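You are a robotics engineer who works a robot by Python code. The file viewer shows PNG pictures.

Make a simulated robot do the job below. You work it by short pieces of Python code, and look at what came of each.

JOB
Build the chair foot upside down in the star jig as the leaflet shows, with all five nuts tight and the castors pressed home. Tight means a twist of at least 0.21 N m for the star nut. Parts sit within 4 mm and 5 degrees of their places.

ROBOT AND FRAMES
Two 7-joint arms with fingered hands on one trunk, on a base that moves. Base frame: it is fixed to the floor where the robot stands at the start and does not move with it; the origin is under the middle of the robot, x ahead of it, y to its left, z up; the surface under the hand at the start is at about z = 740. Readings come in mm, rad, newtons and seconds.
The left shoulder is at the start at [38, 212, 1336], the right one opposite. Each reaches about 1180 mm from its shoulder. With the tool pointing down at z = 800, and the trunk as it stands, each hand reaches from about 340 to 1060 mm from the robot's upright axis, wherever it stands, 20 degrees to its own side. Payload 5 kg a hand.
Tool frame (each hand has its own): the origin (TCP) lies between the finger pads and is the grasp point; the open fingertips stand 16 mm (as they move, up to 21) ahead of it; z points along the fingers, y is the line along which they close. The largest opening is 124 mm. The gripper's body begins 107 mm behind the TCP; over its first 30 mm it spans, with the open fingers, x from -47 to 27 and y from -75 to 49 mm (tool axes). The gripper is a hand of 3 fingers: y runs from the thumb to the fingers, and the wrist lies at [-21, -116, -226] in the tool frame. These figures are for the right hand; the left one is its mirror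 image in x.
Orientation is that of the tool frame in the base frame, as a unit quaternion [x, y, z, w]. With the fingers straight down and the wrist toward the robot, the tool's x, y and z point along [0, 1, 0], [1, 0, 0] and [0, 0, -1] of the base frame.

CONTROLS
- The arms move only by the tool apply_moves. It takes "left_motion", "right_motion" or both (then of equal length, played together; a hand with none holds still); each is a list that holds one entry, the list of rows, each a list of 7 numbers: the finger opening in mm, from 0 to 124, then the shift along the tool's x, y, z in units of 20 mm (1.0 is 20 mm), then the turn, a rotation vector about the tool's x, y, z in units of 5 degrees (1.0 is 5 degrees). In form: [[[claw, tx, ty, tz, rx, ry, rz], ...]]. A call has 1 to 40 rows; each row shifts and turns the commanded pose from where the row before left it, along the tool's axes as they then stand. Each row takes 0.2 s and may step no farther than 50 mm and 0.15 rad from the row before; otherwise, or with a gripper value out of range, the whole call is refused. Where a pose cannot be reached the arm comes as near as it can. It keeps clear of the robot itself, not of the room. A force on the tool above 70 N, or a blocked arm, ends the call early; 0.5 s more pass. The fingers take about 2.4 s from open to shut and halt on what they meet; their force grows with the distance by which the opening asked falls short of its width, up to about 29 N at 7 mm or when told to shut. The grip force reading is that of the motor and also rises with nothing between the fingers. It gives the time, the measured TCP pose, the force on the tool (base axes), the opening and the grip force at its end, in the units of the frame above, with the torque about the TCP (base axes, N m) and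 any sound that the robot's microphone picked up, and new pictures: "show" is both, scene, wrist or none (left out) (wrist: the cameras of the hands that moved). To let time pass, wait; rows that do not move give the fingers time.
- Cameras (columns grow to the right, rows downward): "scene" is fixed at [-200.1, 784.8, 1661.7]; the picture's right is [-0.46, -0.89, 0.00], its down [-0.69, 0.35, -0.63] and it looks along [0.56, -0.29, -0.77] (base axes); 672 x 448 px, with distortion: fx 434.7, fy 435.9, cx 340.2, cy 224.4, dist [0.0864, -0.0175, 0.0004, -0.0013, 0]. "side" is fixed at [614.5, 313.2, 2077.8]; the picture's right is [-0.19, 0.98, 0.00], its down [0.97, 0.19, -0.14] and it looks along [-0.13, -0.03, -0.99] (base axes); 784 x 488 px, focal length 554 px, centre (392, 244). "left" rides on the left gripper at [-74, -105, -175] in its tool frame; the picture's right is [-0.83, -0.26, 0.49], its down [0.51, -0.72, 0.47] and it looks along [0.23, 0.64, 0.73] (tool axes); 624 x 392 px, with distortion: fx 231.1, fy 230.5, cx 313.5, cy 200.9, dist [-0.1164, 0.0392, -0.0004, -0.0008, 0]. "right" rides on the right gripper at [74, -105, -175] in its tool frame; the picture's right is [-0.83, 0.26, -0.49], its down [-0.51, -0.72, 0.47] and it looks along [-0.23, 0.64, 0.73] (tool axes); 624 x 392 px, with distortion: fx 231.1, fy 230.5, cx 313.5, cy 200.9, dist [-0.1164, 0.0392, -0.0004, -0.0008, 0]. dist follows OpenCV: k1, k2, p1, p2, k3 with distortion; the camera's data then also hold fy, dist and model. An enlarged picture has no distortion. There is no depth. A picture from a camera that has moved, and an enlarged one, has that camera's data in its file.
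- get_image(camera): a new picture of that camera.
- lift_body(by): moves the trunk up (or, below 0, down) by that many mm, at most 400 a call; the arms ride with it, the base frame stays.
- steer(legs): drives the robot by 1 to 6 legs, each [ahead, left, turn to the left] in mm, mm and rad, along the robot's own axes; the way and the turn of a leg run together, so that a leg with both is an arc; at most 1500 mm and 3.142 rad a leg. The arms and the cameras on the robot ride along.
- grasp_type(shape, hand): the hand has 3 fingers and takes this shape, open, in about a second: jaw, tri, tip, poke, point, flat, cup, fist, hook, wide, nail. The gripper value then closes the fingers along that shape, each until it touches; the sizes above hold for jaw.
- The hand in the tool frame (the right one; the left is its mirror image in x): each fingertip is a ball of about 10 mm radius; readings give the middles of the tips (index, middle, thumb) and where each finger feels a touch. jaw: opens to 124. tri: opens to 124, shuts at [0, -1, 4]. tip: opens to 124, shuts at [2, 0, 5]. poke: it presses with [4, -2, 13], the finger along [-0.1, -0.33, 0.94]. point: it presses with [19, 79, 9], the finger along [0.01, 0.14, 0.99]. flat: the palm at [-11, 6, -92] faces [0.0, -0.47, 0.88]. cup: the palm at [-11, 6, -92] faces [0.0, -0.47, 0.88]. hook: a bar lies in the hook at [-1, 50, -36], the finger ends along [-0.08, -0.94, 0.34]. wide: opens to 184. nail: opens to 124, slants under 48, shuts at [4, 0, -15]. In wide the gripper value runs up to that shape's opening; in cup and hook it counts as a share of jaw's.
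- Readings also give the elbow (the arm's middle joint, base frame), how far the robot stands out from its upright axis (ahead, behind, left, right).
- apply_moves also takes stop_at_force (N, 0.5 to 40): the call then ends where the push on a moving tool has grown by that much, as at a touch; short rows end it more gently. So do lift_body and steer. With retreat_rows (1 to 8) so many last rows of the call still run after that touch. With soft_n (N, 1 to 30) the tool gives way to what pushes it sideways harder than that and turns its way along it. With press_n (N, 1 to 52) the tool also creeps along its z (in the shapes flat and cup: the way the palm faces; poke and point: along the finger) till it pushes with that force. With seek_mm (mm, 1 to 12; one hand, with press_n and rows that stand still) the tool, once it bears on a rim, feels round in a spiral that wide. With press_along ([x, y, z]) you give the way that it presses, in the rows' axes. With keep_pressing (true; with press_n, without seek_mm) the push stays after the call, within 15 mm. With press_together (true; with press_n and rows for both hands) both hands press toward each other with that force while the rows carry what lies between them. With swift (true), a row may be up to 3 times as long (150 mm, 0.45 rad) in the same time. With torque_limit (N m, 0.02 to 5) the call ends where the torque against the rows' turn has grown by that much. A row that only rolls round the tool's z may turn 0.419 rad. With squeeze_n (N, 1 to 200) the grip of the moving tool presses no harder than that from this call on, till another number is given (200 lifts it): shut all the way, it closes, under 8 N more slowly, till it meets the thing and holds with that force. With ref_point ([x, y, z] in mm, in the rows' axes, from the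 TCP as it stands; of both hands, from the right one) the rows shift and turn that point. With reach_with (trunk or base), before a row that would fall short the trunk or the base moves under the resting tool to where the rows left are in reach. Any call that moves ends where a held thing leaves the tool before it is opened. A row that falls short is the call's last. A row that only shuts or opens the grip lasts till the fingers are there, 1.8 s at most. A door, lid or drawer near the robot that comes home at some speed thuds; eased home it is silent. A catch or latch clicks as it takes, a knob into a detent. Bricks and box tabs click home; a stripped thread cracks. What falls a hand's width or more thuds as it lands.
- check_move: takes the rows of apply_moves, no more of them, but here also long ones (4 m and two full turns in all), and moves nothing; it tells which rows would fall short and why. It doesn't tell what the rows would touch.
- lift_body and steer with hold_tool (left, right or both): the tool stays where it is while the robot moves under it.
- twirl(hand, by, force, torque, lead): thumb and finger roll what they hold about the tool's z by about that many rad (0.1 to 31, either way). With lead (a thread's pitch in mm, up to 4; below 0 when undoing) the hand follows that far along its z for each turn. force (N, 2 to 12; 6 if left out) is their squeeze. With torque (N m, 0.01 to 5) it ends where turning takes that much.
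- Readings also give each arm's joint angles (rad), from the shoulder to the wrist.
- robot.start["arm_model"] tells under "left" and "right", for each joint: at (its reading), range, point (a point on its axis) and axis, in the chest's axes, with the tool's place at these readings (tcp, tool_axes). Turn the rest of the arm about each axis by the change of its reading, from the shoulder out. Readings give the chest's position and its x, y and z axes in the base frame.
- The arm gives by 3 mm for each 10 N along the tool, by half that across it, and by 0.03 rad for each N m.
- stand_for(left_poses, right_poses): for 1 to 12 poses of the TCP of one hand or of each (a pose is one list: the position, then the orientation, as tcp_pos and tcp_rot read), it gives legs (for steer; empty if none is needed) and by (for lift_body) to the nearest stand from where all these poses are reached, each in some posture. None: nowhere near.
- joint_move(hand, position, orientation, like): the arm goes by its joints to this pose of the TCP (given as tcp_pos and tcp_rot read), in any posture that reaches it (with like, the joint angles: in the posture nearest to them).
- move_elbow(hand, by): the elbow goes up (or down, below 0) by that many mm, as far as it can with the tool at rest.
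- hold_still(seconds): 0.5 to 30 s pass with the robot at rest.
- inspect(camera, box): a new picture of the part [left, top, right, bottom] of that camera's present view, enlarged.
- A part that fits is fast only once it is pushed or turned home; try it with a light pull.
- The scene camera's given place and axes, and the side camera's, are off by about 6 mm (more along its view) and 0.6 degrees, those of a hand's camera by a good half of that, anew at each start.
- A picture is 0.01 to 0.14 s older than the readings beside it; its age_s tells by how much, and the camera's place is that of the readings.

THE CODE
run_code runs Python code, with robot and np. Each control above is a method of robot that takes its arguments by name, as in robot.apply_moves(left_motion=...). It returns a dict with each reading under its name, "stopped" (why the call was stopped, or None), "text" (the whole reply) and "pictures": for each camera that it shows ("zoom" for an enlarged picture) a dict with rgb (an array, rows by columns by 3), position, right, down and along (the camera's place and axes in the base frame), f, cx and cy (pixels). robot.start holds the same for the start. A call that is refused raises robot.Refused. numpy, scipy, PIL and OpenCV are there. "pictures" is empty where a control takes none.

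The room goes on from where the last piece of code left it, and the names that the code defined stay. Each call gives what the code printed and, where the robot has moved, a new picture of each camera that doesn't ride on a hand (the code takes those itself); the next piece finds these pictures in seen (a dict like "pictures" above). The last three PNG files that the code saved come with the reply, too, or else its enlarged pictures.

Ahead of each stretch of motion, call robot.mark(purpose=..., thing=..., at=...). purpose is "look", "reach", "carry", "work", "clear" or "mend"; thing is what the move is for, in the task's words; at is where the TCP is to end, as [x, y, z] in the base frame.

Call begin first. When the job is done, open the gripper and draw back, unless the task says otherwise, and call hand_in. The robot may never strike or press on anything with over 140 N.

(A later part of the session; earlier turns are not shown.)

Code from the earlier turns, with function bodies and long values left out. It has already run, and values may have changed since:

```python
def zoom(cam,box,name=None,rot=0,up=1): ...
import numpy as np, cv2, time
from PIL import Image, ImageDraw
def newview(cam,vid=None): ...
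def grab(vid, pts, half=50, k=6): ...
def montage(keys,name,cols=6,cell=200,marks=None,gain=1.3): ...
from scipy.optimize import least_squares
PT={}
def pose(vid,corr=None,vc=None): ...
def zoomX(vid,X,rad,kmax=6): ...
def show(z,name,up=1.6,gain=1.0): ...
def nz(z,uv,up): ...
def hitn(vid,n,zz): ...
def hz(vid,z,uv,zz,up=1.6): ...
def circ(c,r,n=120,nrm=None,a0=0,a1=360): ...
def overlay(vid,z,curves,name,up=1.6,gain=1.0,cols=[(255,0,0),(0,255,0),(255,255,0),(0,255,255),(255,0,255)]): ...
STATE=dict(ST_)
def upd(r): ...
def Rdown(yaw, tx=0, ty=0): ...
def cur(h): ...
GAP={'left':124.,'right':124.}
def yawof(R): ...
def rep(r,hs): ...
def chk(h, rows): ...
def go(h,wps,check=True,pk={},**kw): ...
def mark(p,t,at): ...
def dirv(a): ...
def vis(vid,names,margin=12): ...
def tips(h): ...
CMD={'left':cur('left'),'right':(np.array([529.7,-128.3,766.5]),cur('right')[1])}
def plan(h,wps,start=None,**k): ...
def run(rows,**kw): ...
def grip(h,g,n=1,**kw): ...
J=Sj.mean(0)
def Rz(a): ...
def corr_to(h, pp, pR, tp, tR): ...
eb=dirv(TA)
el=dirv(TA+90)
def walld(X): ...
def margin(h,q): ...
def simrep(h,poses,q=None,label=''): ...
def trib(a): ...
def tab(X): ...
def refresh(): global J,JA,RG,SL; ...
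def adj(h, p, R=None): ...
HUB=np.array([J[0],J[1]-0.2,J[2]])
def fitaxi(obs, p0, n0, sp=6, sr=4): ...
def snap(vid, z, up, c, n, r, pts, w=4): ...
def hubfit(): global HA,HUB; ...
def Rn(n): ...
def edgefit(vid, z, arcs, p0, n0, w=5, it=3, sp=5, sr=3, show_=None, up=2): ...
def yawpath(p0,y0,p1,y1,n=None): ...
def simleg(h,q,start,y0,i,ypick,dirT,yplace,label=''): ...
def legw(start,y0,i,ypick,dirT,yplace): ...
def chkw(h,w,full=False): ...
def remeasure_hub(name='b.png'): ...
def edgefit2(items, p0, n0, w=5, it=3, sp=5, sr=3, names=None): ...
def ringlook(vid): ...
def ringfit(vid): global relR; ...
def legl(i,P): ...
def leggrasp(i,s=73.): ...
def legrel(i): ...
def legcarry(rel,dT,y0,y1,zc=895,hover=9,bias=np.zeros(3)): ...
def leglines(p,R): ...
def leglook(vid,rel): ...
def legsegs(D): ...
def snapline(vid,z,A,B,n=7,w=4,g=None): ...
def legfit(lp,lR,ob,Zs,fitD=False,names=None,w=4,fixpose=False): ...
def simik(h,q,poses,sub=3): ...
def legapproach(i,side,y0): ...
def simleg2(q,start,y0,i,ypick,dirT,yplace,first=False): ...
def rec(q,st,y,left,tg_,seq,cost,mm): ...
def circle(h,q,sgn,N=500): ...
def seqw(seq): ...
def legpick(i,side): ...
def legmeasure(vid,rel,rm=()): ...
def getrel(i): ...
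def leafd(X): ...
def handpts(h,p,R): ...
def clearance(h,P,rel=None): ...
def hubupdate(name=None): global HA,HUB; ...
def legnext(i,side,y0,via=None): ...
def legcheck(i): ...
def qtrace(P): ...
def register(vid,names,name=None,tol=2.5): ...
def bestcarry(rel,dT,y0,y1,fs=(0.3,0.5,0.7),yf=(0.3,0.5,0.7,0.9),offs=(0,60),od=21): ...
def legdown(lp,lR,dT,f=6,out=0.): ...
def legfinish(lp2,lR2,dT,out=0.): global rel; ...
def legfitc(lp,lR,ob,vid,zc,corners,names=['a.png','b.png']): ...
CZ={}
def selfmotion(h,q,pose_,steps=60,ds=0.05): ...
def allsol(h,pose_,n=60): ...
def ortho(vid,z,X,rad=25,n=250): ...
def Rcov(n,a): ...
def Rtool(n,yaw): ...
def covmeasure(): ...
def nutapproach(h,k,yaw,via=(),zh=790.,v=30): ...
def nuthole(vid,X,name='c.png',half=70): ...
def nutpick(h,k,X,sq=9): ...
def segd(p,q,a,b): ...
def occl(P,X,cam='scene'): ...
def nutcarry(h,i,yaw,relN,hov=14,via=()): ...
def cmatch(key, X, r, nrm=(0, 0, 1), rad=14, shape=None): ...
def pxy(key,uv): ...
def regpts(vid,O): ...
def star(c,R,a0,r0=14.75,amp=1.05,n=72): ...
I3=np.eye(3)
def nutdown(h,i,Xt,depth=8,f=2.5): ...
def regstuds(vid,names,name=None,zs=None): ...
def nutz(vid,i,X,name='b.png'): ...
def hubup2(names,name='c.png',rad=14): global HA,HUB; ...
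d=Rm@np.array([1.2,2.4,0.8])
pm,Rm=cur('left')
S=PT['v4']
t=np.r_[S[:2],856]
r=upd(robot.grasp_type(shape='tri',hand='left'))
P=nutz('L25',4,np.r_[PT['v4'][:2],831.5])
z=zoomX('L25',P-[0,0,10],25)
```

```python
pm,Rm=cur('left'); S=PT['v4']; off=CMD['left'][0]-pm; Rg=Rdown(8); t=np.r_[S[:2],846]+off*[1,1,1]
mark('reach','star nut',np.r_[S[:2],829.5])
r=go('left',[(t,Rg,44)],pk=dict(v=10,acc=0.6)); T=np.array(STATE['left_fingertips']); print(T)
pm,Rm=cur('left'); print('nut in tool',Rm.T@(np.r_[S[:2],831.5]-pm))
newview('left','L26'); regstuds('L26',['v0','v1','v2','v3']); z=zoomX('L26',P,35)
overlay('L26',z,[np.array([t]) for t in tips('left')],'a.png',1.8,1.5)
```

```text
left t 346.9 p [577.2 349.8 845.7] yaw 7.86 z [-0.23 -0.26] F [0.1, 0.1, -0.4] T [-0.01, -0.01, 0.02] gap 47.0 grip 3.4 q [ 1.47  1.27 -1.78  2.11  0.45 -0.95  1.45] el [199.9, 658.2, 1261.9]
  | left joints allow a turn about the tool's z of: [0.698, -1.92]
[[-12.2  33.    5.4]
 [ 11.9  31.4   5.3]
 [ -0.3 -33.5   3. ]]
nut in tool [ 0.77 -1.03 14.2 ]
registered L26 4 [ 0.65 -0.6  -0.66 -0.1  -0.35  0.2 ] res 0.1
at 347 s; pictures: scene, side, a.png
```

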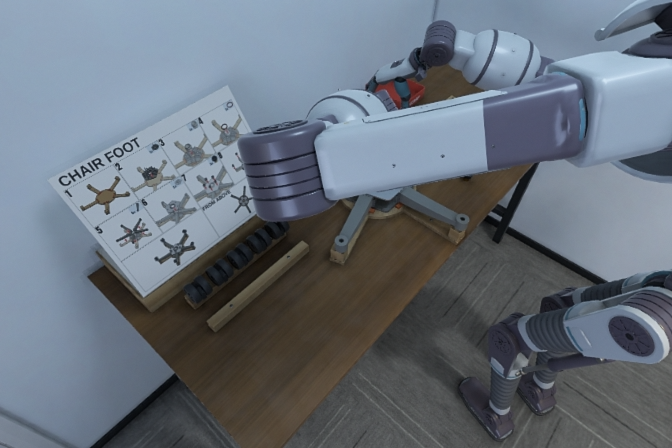

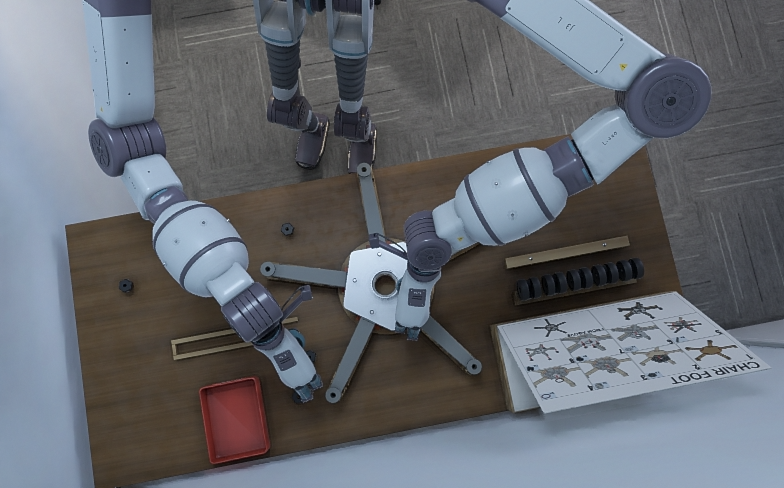

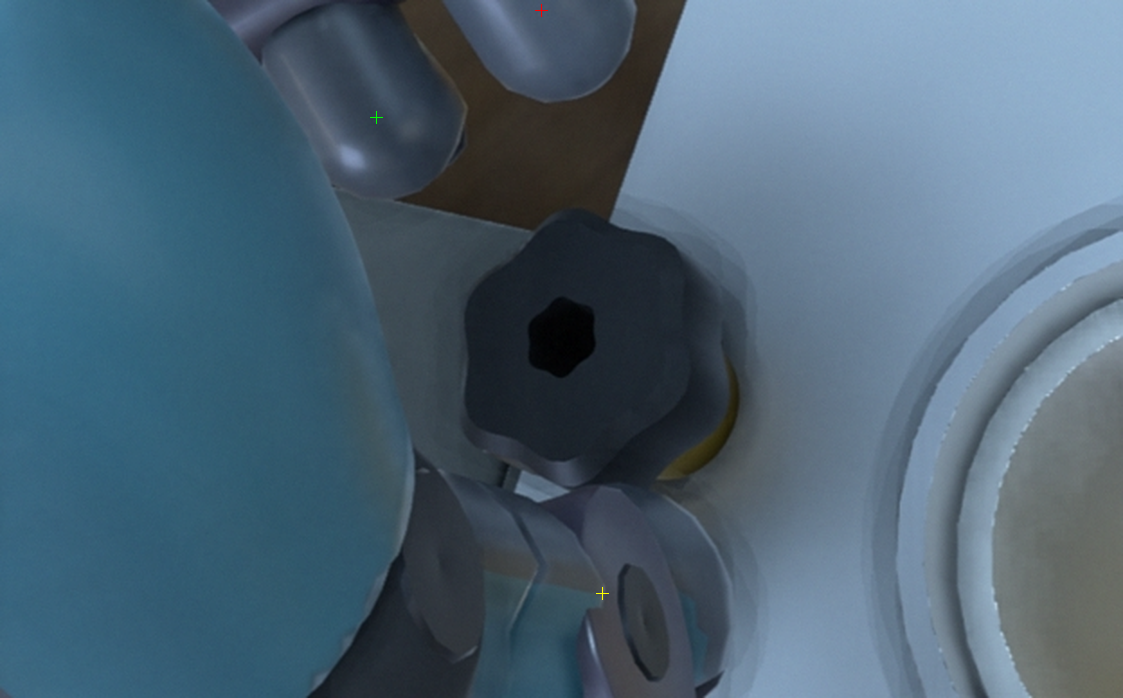

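```python
def nutgrab(h,i,zt=831.5):
    pm,Rm=cur(h); S=PT['v%d'%i]; d=Rm@(Rm.T@(np.r_[S[:2],zt]-pm)-np.array([0,2.2,-1.8])); t=CMD[h][0]+d
    mark('reach','star nut',pm+d)
    r=go(h,[(t-d*[0,0,0.55],None,42,3),(t,None,40)],pk=dict(v=8,acc=0.5),stop_at_force=4)
    if r['stopped']: return None
    r=grip(h,0,3,squeeze_n=28)
    if r[h+'_grip_force']<22: r=grip(h,0,2)
    pm,Rm=cur(h); print(STATE[h+'_fingertips'],'nut in tool',Rm.T@(np.r_[S[:2],zt]-pm)); return r
def nutturn(h,i,deg=30,step=2.0,lim=0.30):
    pm,Rm=cur(h); S=PT['v%d'%i]; c=Rm.T@(np.r_[S[:2],pm[2]]-pm); mark('work','star nut',pm); n=int(round(deg/step))
    r=upd(robot.apply_moves(**{h+'_motion':[[[0,0,0,0,0,0,step/5]]*n]},torque_limit=lim,ref_point=[0,float(np.clip(c[1],0,3)),0])); CMD[h]=cur(h); rep(r,[h]); print(STATE[h+'_fingertips']); return r
def lobes(vid,P,name=None):
    z=zoomX(vid,P-[0,0,5],22); im=ortho(vid,z,P,20,400); g=cv2.GaussianBlur(im.astype(np.float32).mean(2),(0,0),2)
    w=np.clip(np.median(g[150:250,150:250][g[150:250,150:250]>np.percentile(g[150:250,150:250],65)])-g,0,None); yy,xx=np.mgrid[:400,:400]; m=(np.hypot(xx-200,yy-200)<60)&(w>0.5*np.percentile(w[170:230,170:230],60))
    cx,cy=xx[m].mean(),yy[m].mean(); a=np.degrees(np.angle((((xx[m]-cx)-1j*(yy[m]-cy))**6).sum()))/6
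    if name: Image.fromarray(np.clip(im*1.8,0,255).astype(np.uint8)).save(name)
    return a
print('lobes',lobes('L26',P))
r=nutgrab('left',4)
if r is not None:
    r=nutturn('left',4,36)
    newview('left','L27'); regstuds('L27',['v0','v1','v2','v3']); P=nutz('L27',4,np.r_[PT['v4'][:2],831.5]); print('lobes',lobes('L27',P,'c.png'))
    show(zoomX('L27',P,35),'a.png',1.8,1.5)
```

```text
lobes -7.664574715253525
left t 348.2 p [572.4 351.2 829.2] yaw 7.86 z [-0.23 -0.26] F [0.1, -0.5, 0.9] T [-0.02, 0.0, -0.02] gap 41.5 grip 0.0 q [ 1.44  1.26 -1.78  2.09  0.41 -0.93  1.47] el [202.7, 655.5, 1255.1]
  | left joints allow a turn about the tool's z of: [0.698, -1.92]
left t 349.9 p [572.3 351.6 828.8] yaw 7.86 z [-0.23 -0.26] F [-1.6, 0.9, -0.8] T [-0.01, 0.0, 0.02] gap 23.6 grip 19.6 q [ 1.44  1.26 -1.78  2.09  0.41 -0.93  1.47] el [198.5, 656.8, 1257.3]
  | left_mean force: [0.29, 0.46, 0.19] | left_touch: [[-10.6, 14.6, 4.7], [7.9, 14.9, 3.9], [-2.3, -11.9, 2.8]] | right_mean force: [-0.07, 0.13, 0.07] | left joints allow a turn about the tool's z of: [0.698, -1.92]
left t 350.3 p [572.3 351.7 828.8] yaw 8.03 z [-0.23 -0.26] F [-0.6, 1.4, -0.9] T [-0.03, -0.02, 0.01] gap 23.2 grip 20.1 q [ 1.44  1.26 -1.78  2.09  0.41 -0.93  1.47] el [198.5, 656.8, 1257.3]
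  | left_mean force: [-0.98, 1.52, 0.08] | left_touch: [[-11.2, 15.5, 5.4], [7.7, 15.0, 3.9], [-2.4, -11.0, 2.6]] | right_mean force: [0.18, 0.01, 0.46] | left joints allow a turn about the tool's z of: [0.698, -1.92]
[[-11.5, 22.4, 5.6], [13.6, 20.5, 4.0], [-0.5, -19.8, 3.1]] nut in tool [-1.86  3.48 -2.71]
STOPPED: stopped in row 8 (left hand): the torque grew by the amount asked; the commanded pose is now the measured one
left t 353.1 p [572.3 353.  829.6] yaw -4.46 z [ 0.16 -0.17] F [-1.3, 1.0, -0.9] T [-0.02, -0.07, 0.27] gap 21.3 grip 28.1 q [ 1.49  1.29 -1.83  2.06  0.46 -0.74  1.25] el [189.7, 660.7, 1270.5]
  | left_touch: [[-10.9, 15.7, 5.7], [6.9, 13.7, 4.0], [-3.6, -9.7, 3.1]] | left joints allow a turn about the tool's z of: [0.524, -2.094] | stopped in row 8 (left hand): the torque grew by the amount asked; the commanded pose is now the measured one
[[-12.7, 22.6, 5.0], [11.8, 18.0, 4.6], [-2.3, -18.2, 3.2]]
registered L27 4 [ 0.81 -0.26 -1.65  0.13 -1.05  0.16] res 0.2
nut top z 831.26, sideways -0.23
lobes -10.816450933450747
at 353 s; pictures: scene, side, b.png, c.png, a.png
```

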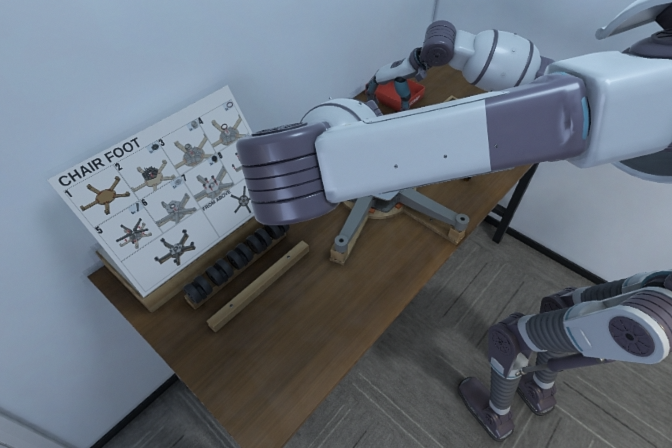

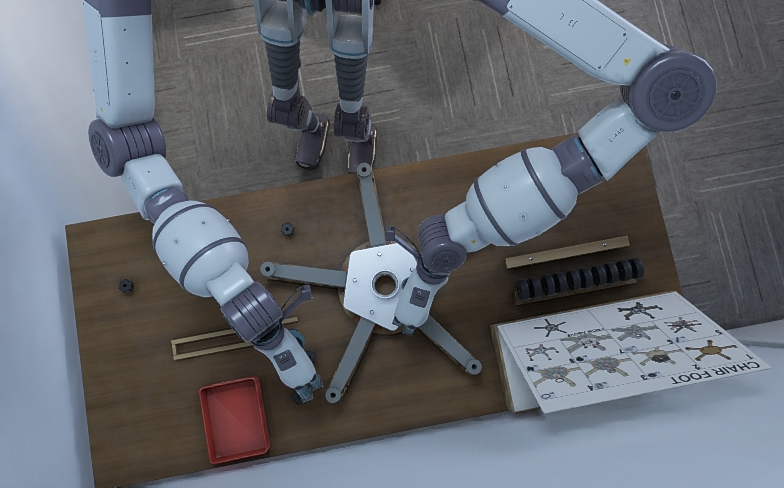

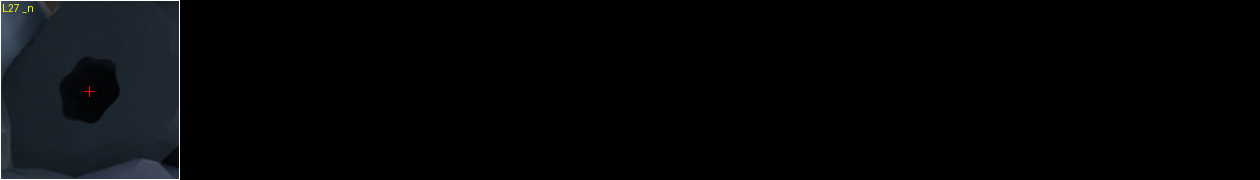

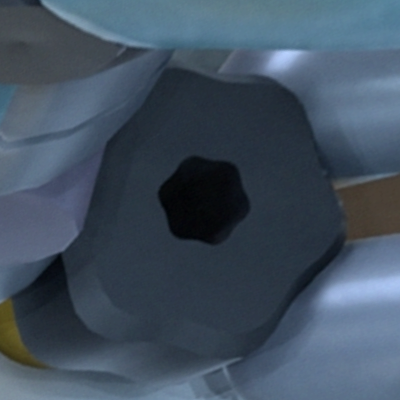

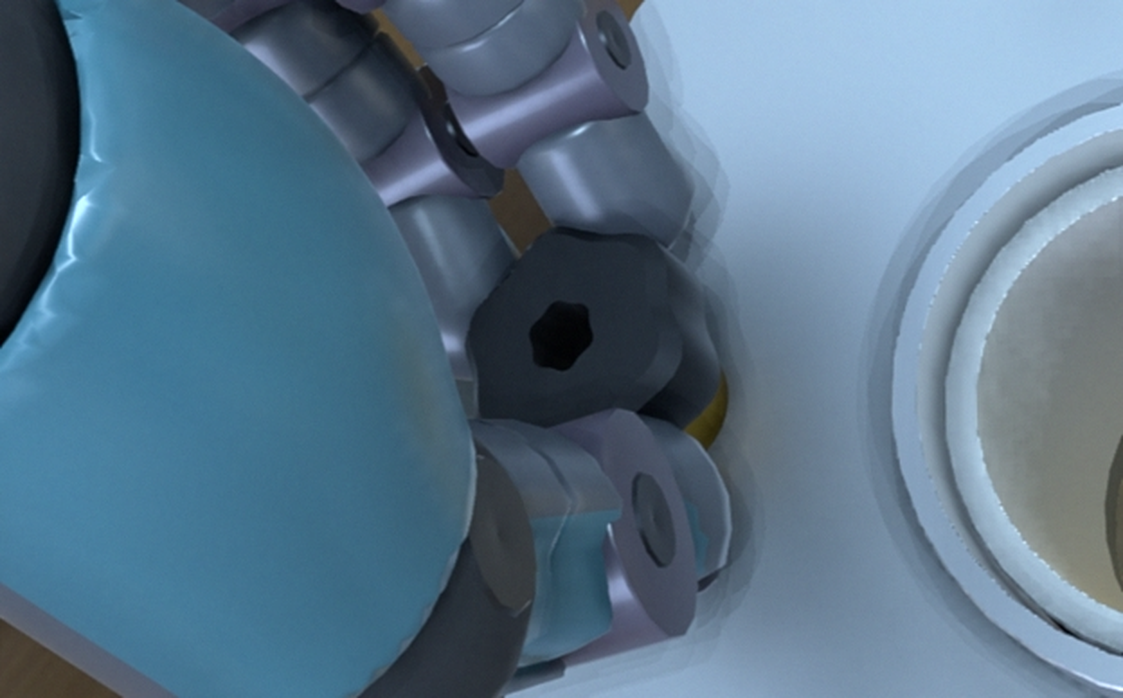

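```python
print(eb,el,J)
newview('side'); newview('scene')
show(CZ['side',0],'a.png',1.6,2.2); show(CZ['scene',4],'b.png',1.8,2.2); show(CZ['L15',2],'c.png',1.9,2.2)
```

```text
[0.93 0.36 0.  ] [-0.36  0.93  0.  ] [537.36 293.02 751.51]
at 353 s; pictures: a.png, b.png, c.png
```

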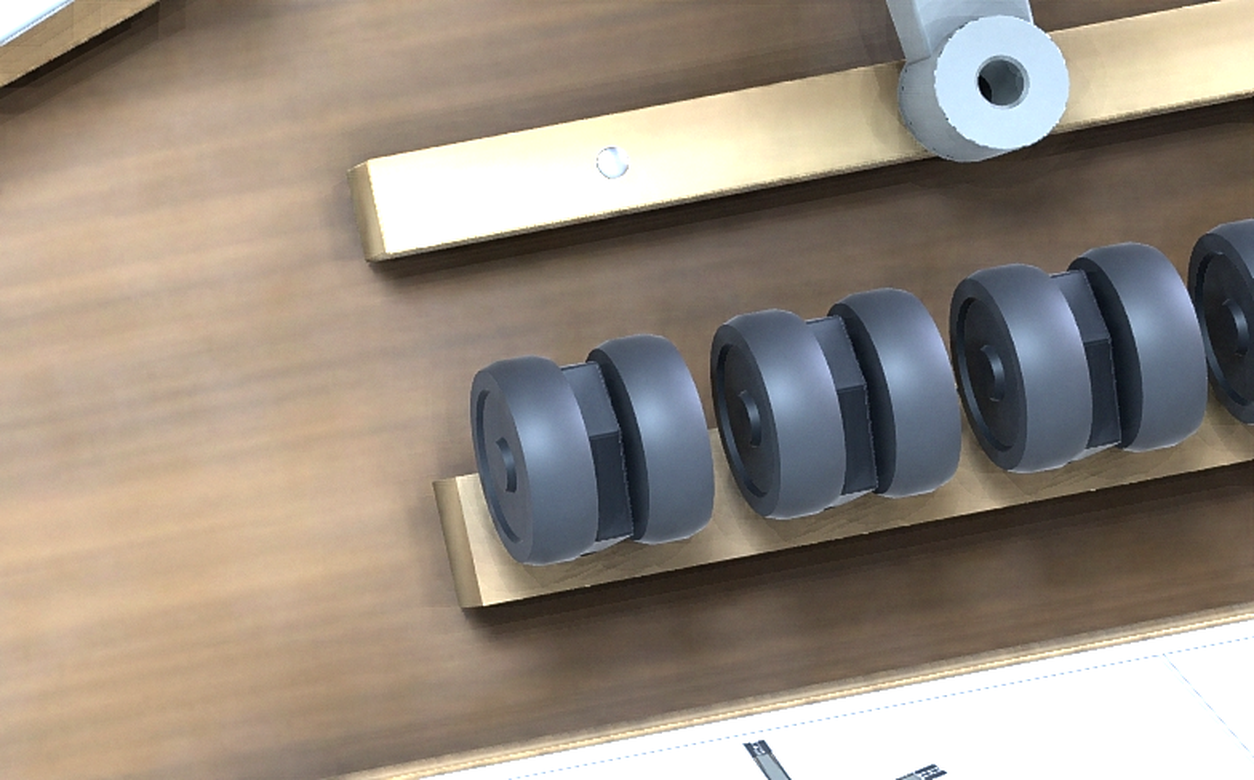

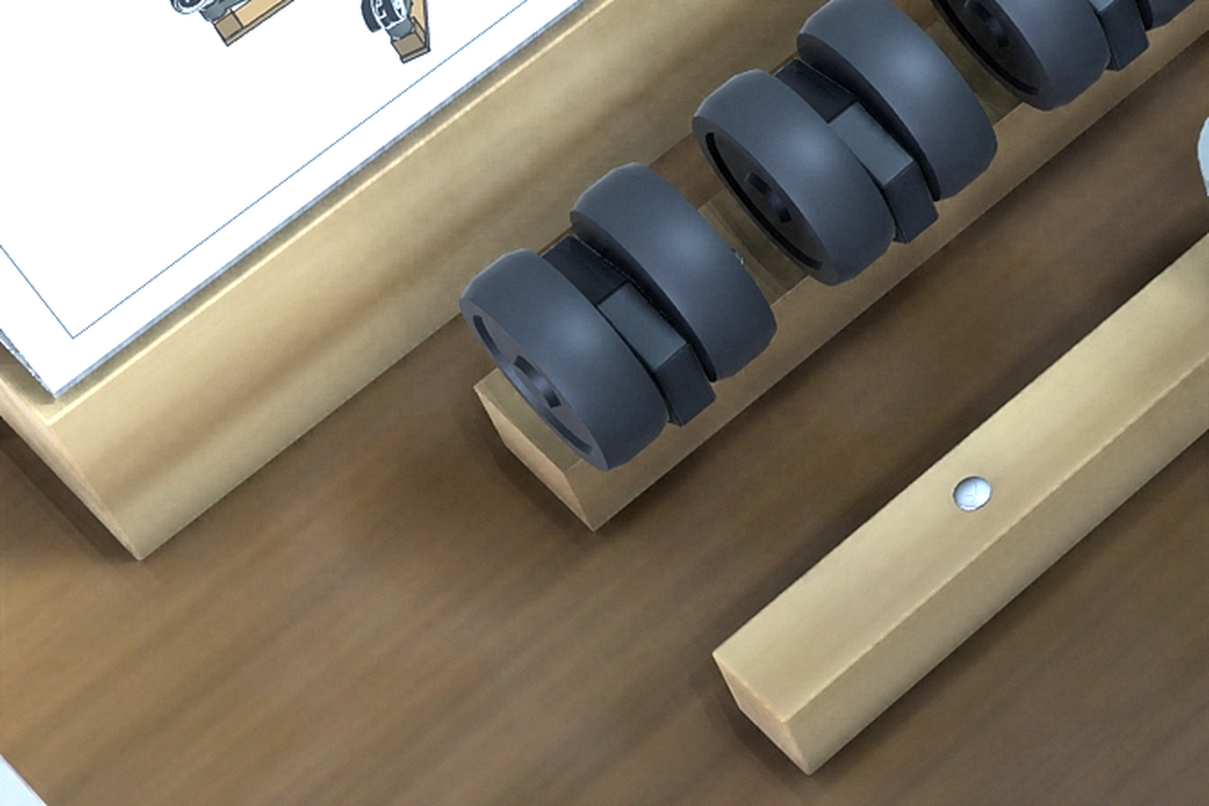

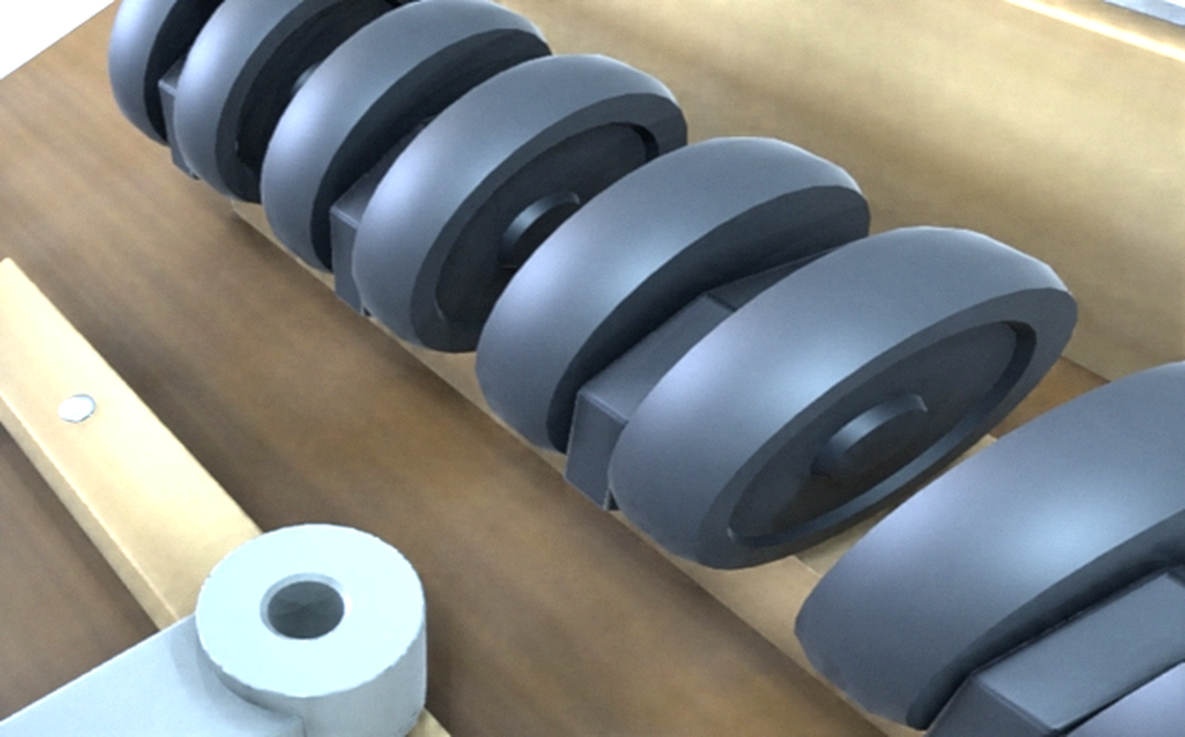

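```python
def T2(b,l,z): return np.r_[(J+b*eb+l*el)[:2],z]
def ray(vid,z,uv,up):
    R,C=pose(vid); xy=nz(z,uv,up); d=R@np.r_[xy,1]; return C,d/np.linalg.norm(d)
def tri2(*rs):
    A=sum(np.eye(3)-np.outer(d,d) for C,d in rs); b=sum((np.eye(3)-np.outer(d,d))@C for C,d in rs); X=np.linalg.solve(A,b); return X,[round(np.linalg.norm(np.cross(X-C,d)),2) for C,d in rs]
X,e=tri2(ray('side',CZ['side',0],(987,373),1.6),ray('L15',CZ['L15',2],(882,432),1.9)); print(tab(X),e); zc=X[2]
for uv in [(501,466),(745,416),(987,373)]: print(tab(hz('side',CZ['side',0],uv,zc,1.6)))
for uv in [(530,385),(765,198)]: print(tab(hz('scene',CZ['scene',4],uv,zc,1.8)))
print('rack')
for uv in [(432,481),(461,608)]: print(tab(hz('side',CZ['side',0],uv,740,1.6)))
for uv in [(594,531)]: print(tab(hz('scene',CZ['scene',4],uv,740,1.8)))
for zz in (760,764,768):
    print(zz,[tab(hz('side',CZ['side',0],uv,zz,1.6)).round(1) for uv in [(457,478),(484,605)]],[tab(hz('scene',CZ['scene',4],uv,zz,1.8)).round(1) for uv in [(475,387),(565,470)]])
```

```text
[[ 70.5  417.61 804.35]] [np.float64(0.36), np.float64(0.36)]
[[ 70.75 297.63 804.35]]
[[ 69.87 357.76 804.35]]
[[ 70.55 417.23 804.35]]
[[ 68.82 583.62 804.35]]
[[ 68.91 522.82 804.35]]
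rack
[[ 70.91 295.32 740.  ]]
[[103.26 295.7  740.  ]]
[[ 71.58 585.15 740.  ]]
760 [array([[ 71.4, 297. , 760. ]]), array([[103.2, 296.9, 760. ]])] [array([[107. , 584.3, 760. ]]), array([[ 75.7, 583.6, 760. ]])]
764 [array([[ 71.4, 296.1, 764. ]]), array([[103.1, 295.9, 764. ]])] [array([[104.3, 584.9, 764. ]]), array([[ 73.1, 584.2, 764. ]])]
768 [array([[ 71.4, 295.1, 768. ]]), array([[103., 295., 768.]])] [array([[101.6, 585.6, 768. ]]), array([[ 70.5, 584.9, 768. ]])]
at 353 s; pictures: none, as the robot has not moved
```

```python
z=zoom('side',[525,305,580,345],'a.png',rot=180,up=1.6)
z=zoom('side',[610,292,670,330],'b.png',rot=180,up=1.6)
z=zoom('scene',[105,212,215,286],'c.png',up=1.8)
```

```text
at 353 s; pictures: a.png, b.png, c.png
```

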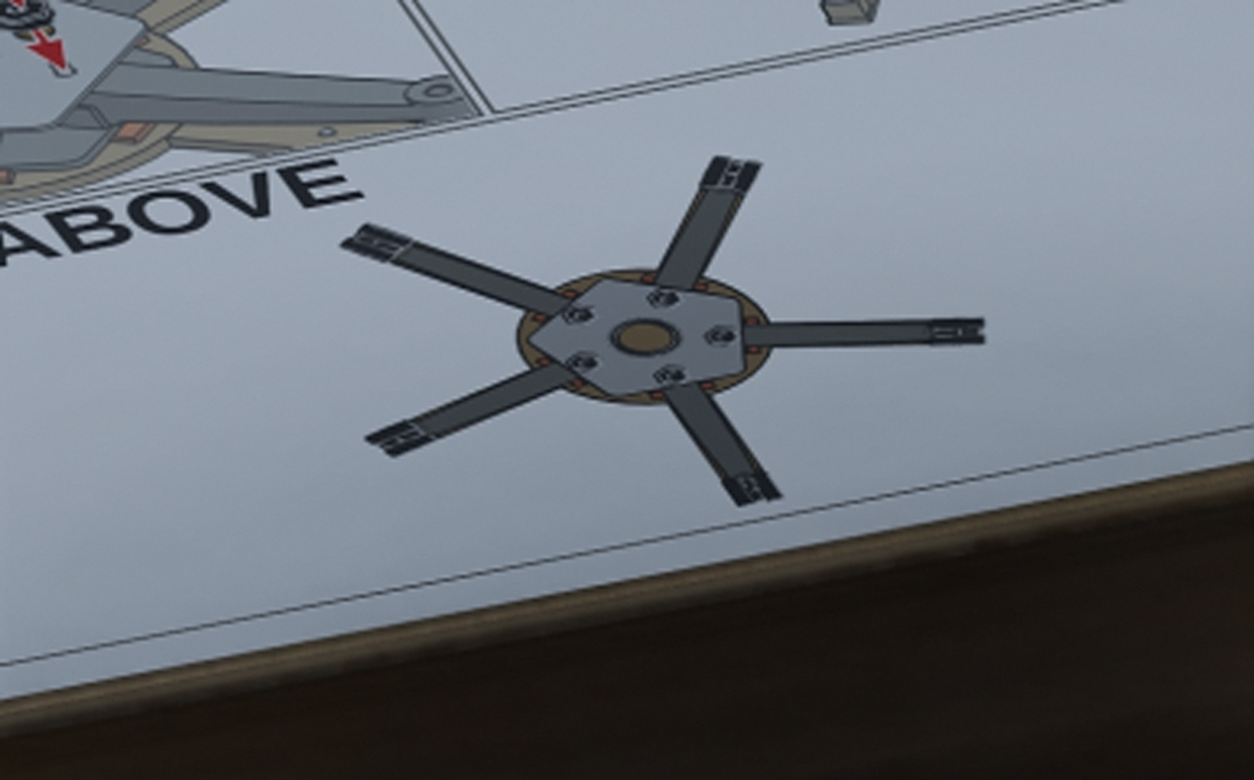

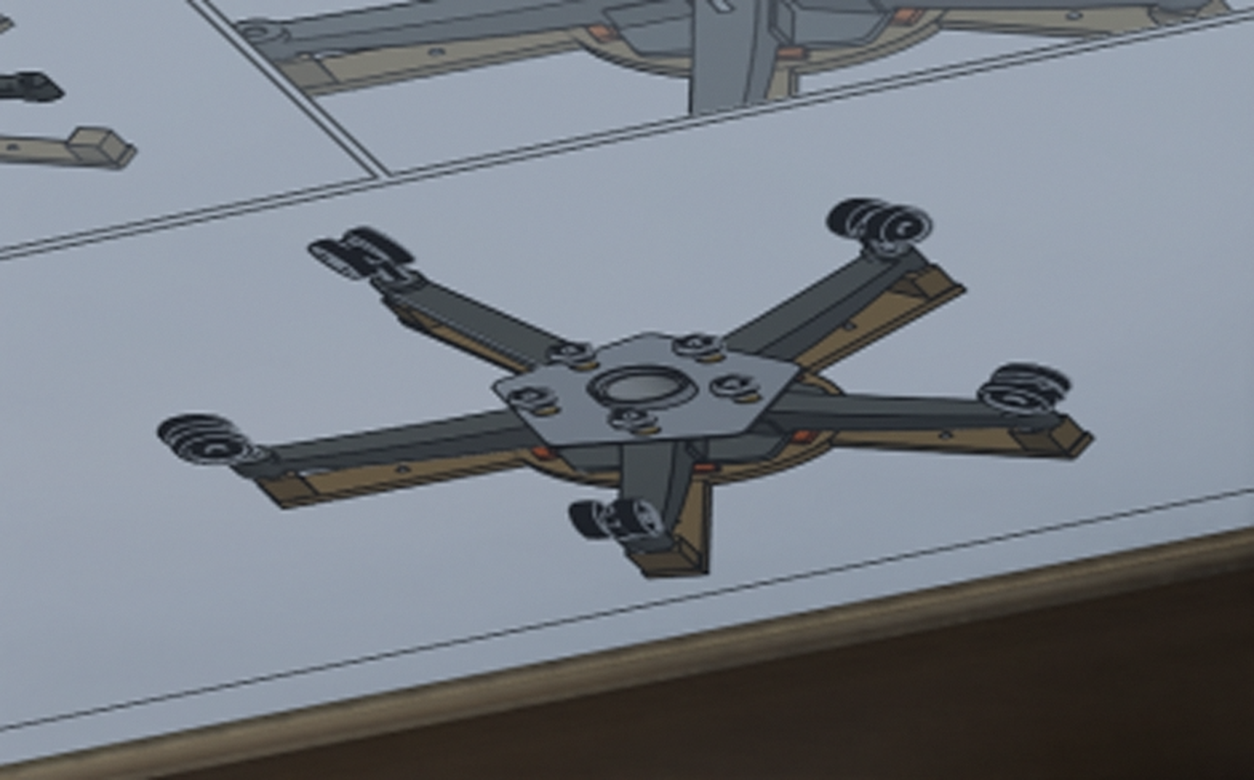

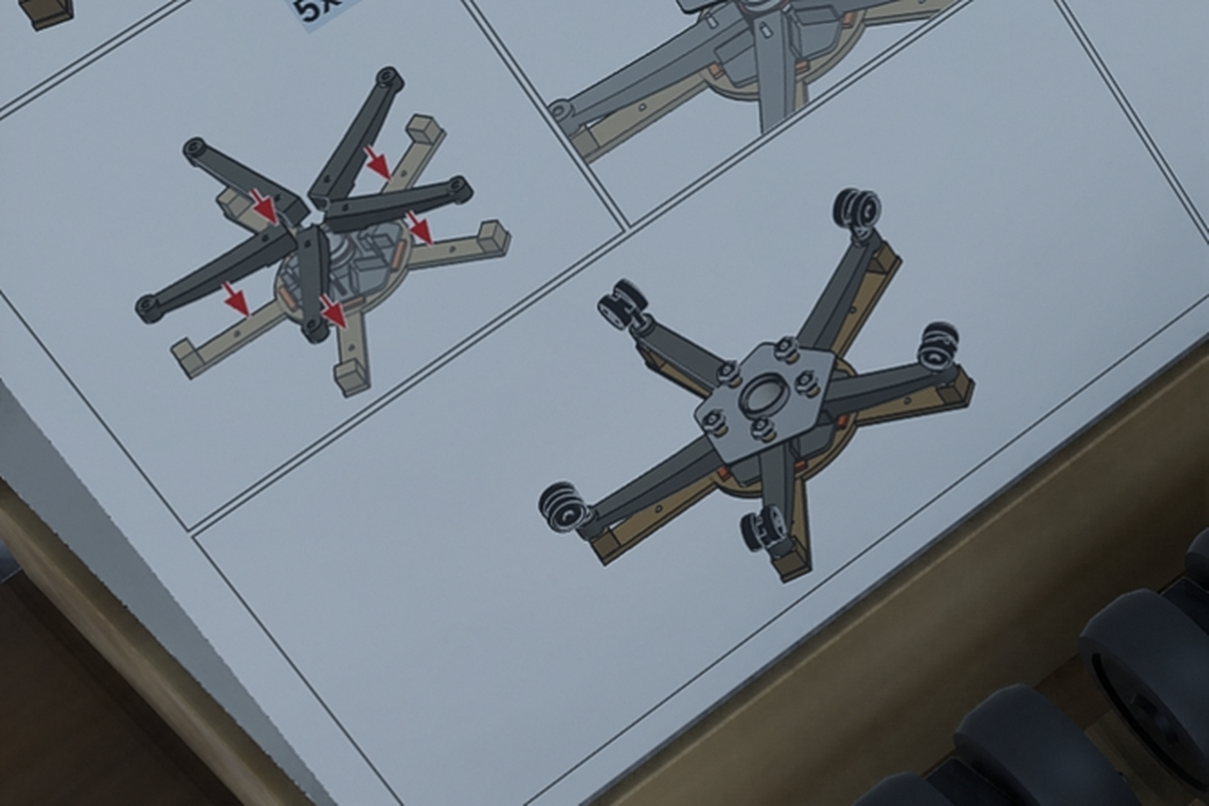

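```python
CAS=[T2(70.0,320.3+60*k,804.3) for k in range(5)]
p,R=CMD['left']; mark('clear','star nut',p+[0,0,45]); r=grip('left',40,1)
hc=np.r_[CAS[0][:2],868]
w=[(np.r_[p[:2],880],None,44,35),(np.r_[hc[:2],884],Rdown(21.4),62,14),(hc,Rdown(21.4),64)]
rl,PL=plan('left',w); t=chk('left',rl); c=clearance('left',PL); print(t,c); simrep('left',PL)
if 'every' in t and c[0]>10:
    mark('reach','castor',hc); r=run({'left':rl})
    newview('side'); hubup2(['v0','v1','v2','v3'])
    mark('reach','star nut',PT['n3']); r=upd(robot.grasp_type(shape='tip',hand='right')); GAP['right']=124
    ok=nutapproach('right',3,33)
    newview('right','R23'); xy=nuthole('R23',PT['n3'],'b.png'); Xh=hitn('R23',xy,768.2); pm,Rm=cur('right'); print('by hand cam',Rm.T@(Xh-pm),'by side',Rm.T@(PT['n3']-pm))
```

```text
left t 354.6 p [571.6 351.9 828.9] yaw -4.94 z [ 0.15 -0.17] F [0.0, -0.6, -0.3] T [0.0, 0.03, 0.0] gap 39.5 grip 0.0 q [ 1.49  1.29 -1.83  2.06  0.46 -0.74  1.24] el [189.7, 660.7, 1270.5]
  | left_mean force: [-0.28, 1.1, 0.07] | right_mean force: [-0.14, 0.16, -0.18] | left joints allow a turn about the tool's z of: [0.524, -2.094]
every row is in reach (24, 'leaflet', 0, 9)
 side wall: elbow 1272 wrist 911; back wall wrist 401; elbow zmin 1275; joint margin 0.38 (j4); err 0.0 end q [ 1.53  1.69 -1.85  1.99  0.6  -0.64  1.26] elbow [  12.  691. 1336.]
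left t 357.0 p [488.  617.9 867.2] yaw 21.03 z [-0.22 -0.12] F [0.6, 0.2, 0.5] T [0.02, 0.02, -0.01] gap 62.8 grip 0.1 q [ 1.52  1.7  -1.83  1.99  0.62 -0.64  1.23] el [11.6, 690.1, 1333.6]
  | left joints allow a turn about the tool's z of: [0.349, -2.094]
hub [538.62 291.17  57.4 ] res 0.12 was [538.45 291.25 752.  ] 57.56245032640395
every row is in reach (142, 'back', 0, 8)
 side wall: elbow 338 wrist 546; back wall wrist 335; elbow zmin 979; joint margin 0.57 (j2); err 0.0 end q [ 0.98  0.16 -0.95  1.42  0.43 -1.11  0.35] elbow [ 357. -261.  979.]
right t 365.5 p [734.6 147.2 789. ] yaw 32.93 z [-0.01 -0.26] F [-0.5, 0.1, 0.7] T [-0.03, 0.01, 0.02] gap 35.0 grip 0.1 q [ 0.97  0.16 -0.95  1.43  0.42 -1.11  0.35] el [357.5, -260.7, 975.4]
  | right joints allow a turn about the tool's z of: [2.443, -1.92]
nut in tool [ 2.23  1.19 20.84] [[2.2, 20.5, 3.7], [-13.2, -4.9, -59.2], [0.8, -23.4, 2.4]]
by hand cam [ 3.21 -0.33 20.79] by side [ 2.23  1.19 20.84]
at 366 s; pictures: scene, side, c.png, b.png
```

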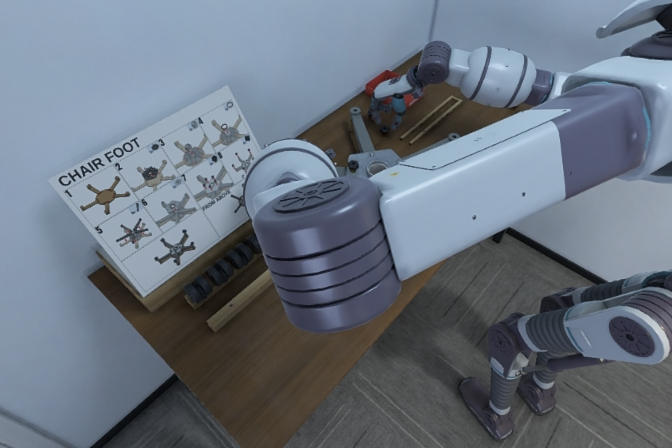

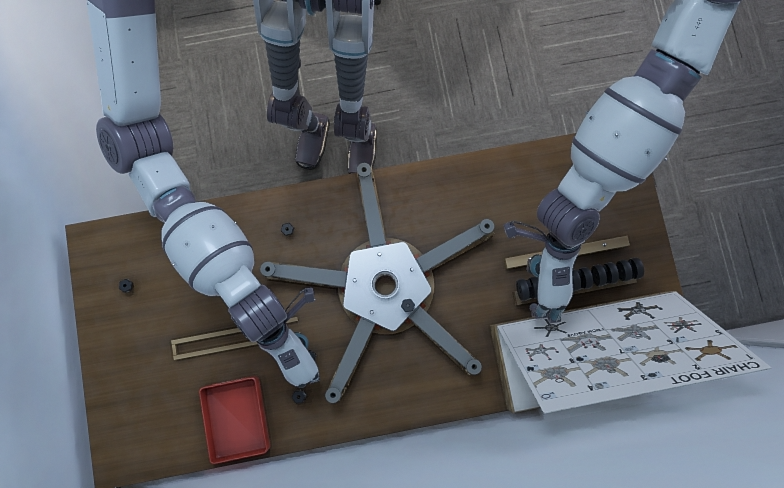

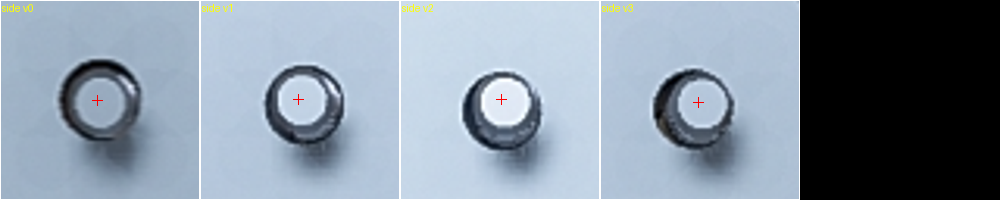

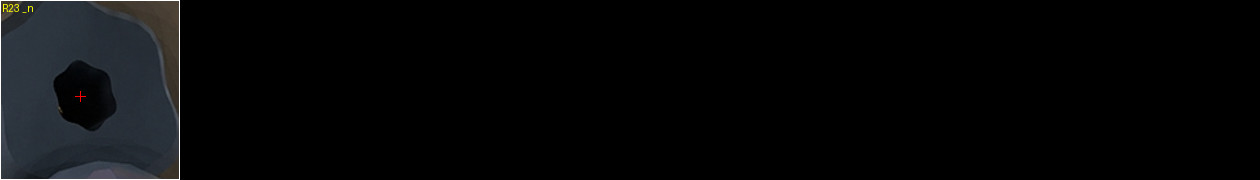

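```python
print(robot.check_move(right_motion=[[[42,0,0,0,0,0,0]]])['text'])
print(tips('right'))
newview('right','R23'); z=zoomX('R23',PT['n3']+[0,0,10],45)
overlay('R23',z,[np.array([PT['n3']]),circ(PT['n3']-[0,0,1.5],15.8)]+[np.array([t]) for t in tips('right')[[0,2]]],'a.png',1.8,1.3)
print([round(q[0],1) for q in rl]); print(GAP)
```

```text
every row is in reach
right fingertips at the last pose, as now bent (base frame): [[756.0, 164.0, 784.0], [738.0, 136.0, 847.0], [711.0, 134.0, 786.0]]
[[750.61 160.17 785.24]
 [737.67 133.72 848.26]
 [714.52 135.14 786.66]]
[41.1, 43.6, 46.9, 49.5, 52.1, 54.8, 57.4, 60.0, 62.2, 64.0]
{'left': 64.0, 'right': 42.0}
at 366 s; pictures: scene, side, a.png
```

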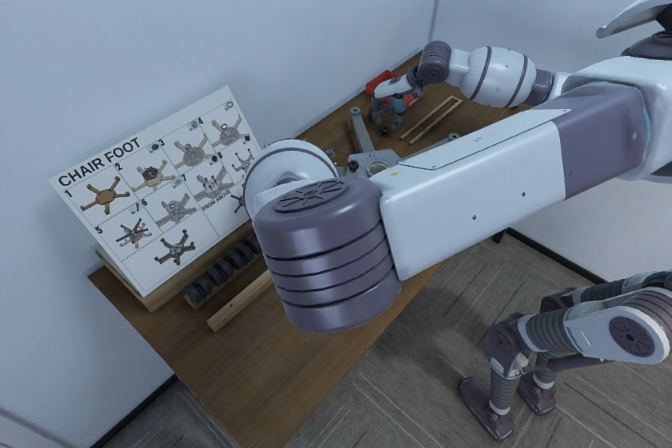

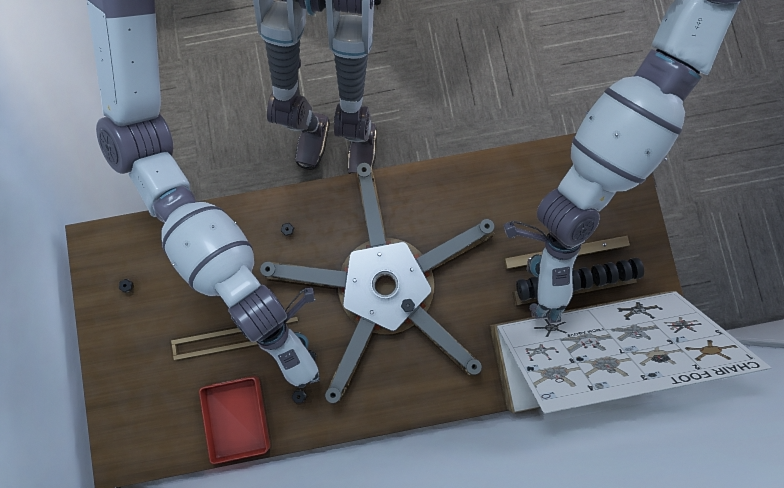

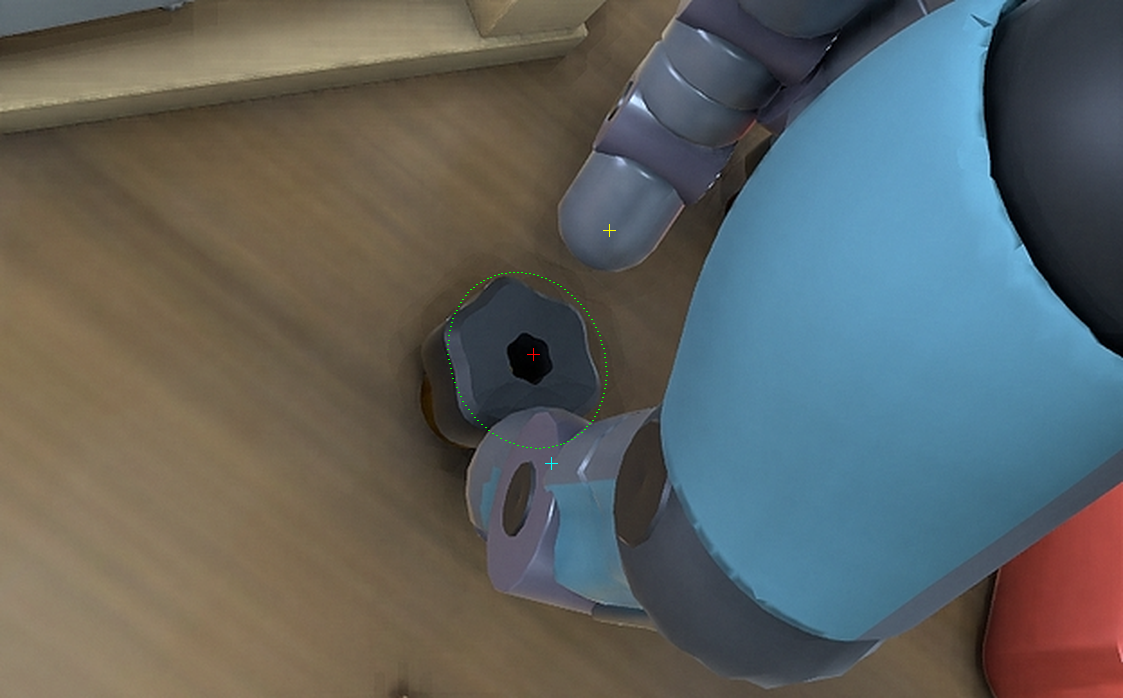

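```python
def nutpick(h,k,X,sq=9):
    pm,Rm=cur(h); sx=1 if h=='right' else -1
    want=np.array([1.0*sx,0.0,-1.5])   # top of the nut in the tool frame
    d=Rm@(Rm.T@(X-pm)-want); t=CMD[h][0]+d; mark('reach','star nut',pm+d)
    rows,_=plan(h,[(t-d*[0,0,0.6],None,None,4),(t,None,None)],v=8,acc=0.5)
    for q in rows: q[0]=45.
    r=run({h:rows},stop_at_force=4)
    if r['stopped']: return None
    r=grip(h,0,3,squeeze_n=sq)
    if r[h+'_grip_force']<sq*0.7: r=grip(h,0,2)
    pm,Rm=cur(h); print(STATE[h+'_fingertips'],'nut in tool',Rm.T@(X-pm)); return r
NV=[23]
def nv(h): NV[0]+=1; return newview(h,'%s%d'%(h[0].upper(),NV[0]+100))
def nutrel(h,k):
    vid=nv(h); xy=nuthole(vid,PT['n%d'%k],'b.png'); Xh=hitn(vid,xy,768.2); pm,Rm=cur(h); rn=Rm.T@(Xh-pm); print('by hand cam',rn,'by side',Rm.T@(PT['n%d'%k]-pm)); return rn,Xh
def nutaim(h,i,rn,studs):
    vid=nv(h); regstuds(vid,studs,'c.png'); pm,Rm=cur(h); Xn=pm+Rm@rn
    xy=nuthole(vid,Xn,'b.png'); Xt=hitn(vid,xy,Xn[2]); S=PT['v%d'%i]; print('nut top',Xt,'off stud',Xt-S,'in tool',Rm.T@(Xt-pm))
    z=zoomX(vid,Xt-[0,0,20],25); a0=yawof(Rm)+30
    overlay(vid,z,[star(Xt-[0,0,1.5],I3,a0),circ(Xt-[0,0,28],8.4),circ(S,2.85,40)],'a.png',1.8,1.7); return Xt
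r=nutpick('right',3,(Xh+PT['n3'])/2)
if r is not None:
    rn,_=nutrel('right',3)
    r=nutcarry('right',0,50,rn)
    Xt=nutaim('right',0,rn,['v1','v2','v3'])
```

```text
right t 367.0 p [734.2 150.7 766.7] yaw 32.92 z [-0.16 -0.3 ] F [-0.4, -0.2, -0.6] T [0.01, -0.02, 0.0] gap 43.9 grip 0.2 q [ 0.95  0.15 -0.95  1.39  0.41 -1.07  0.34] el [351.0, -254.5, 971.8]
  | right joints allow a turn about the tool's z of: [2.269, -1.745]
right t 369.1 p [734.1 150.6 766.8] yaw 32.93 z [-0.01 -0.26] F [-0.8, -0.8, 0.0] T [0.01, 0.03, -0.03] gap 25.8 grip 8.3 q [ 0.95  0.15 -0.95  1.39  0.41 -1.07  0.34] el [351.0, -254.5, 971.8]
  | left_mean force: [-0.1, -0.21, 0.04] | right_mean force: [0.28, -0.16, 0.12] | right_touch: [[2.4, 15.9, 4.3], -, [-2.1, -15.4, 4.5]] | right joints allow a turn about the tool's z of: [2.269, -1.745]
[[1.5, 22.9, 4.7], [-12.3, -3.5, -69.2], [-0.4, -22.9, 3.2]] nut in tool [-0.49 -1.05 -1.37]
by hand cam [-1.41 -1.39 -1.39] by side [-0.98 -0.29 -1.35]
every row is in reach (142, 'back', 0, 0)
 side wall: elbow 344 wrist 548; back wall wrist 335; elbow zmin 975; joint margin 0.47 (j2); err 0.0 end q [ 0.98  0.07 -1.06  1.62  0.48 -1.26  0.29] elbow [ 358. -212.  976.]
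right t 371.5 p [606.  276.6 856.8] yaw 49.76 z [-0.2  -0.54] F [-0.3, -0.3, -0.6] T [0.01, 0.0, 0.04] gap 25.8 grip 9.1 q [ 0.98  0.06 -1.07  1.61  0.47 -1.26  0.3 ] el [360.0, -211.4, 979.6]
  | right_touch: [[1.6, 16.0, 5.4], -, [-2.2, -15.4, 4.9]] | right joints allow a turn about the tool's z of: [1.745, -2.793]
registered R125 3 [ 0.14  0.14  0.23  0.09 -0.12 -0.09] res 0.1
nut top [606.95 276.23 858.21] off stud [ 0.56  2.72 40.21] in tool [-0.97  0.32 -1.41]
at 372 s; pictures: scene, side, c.png, b.png, a.png
```

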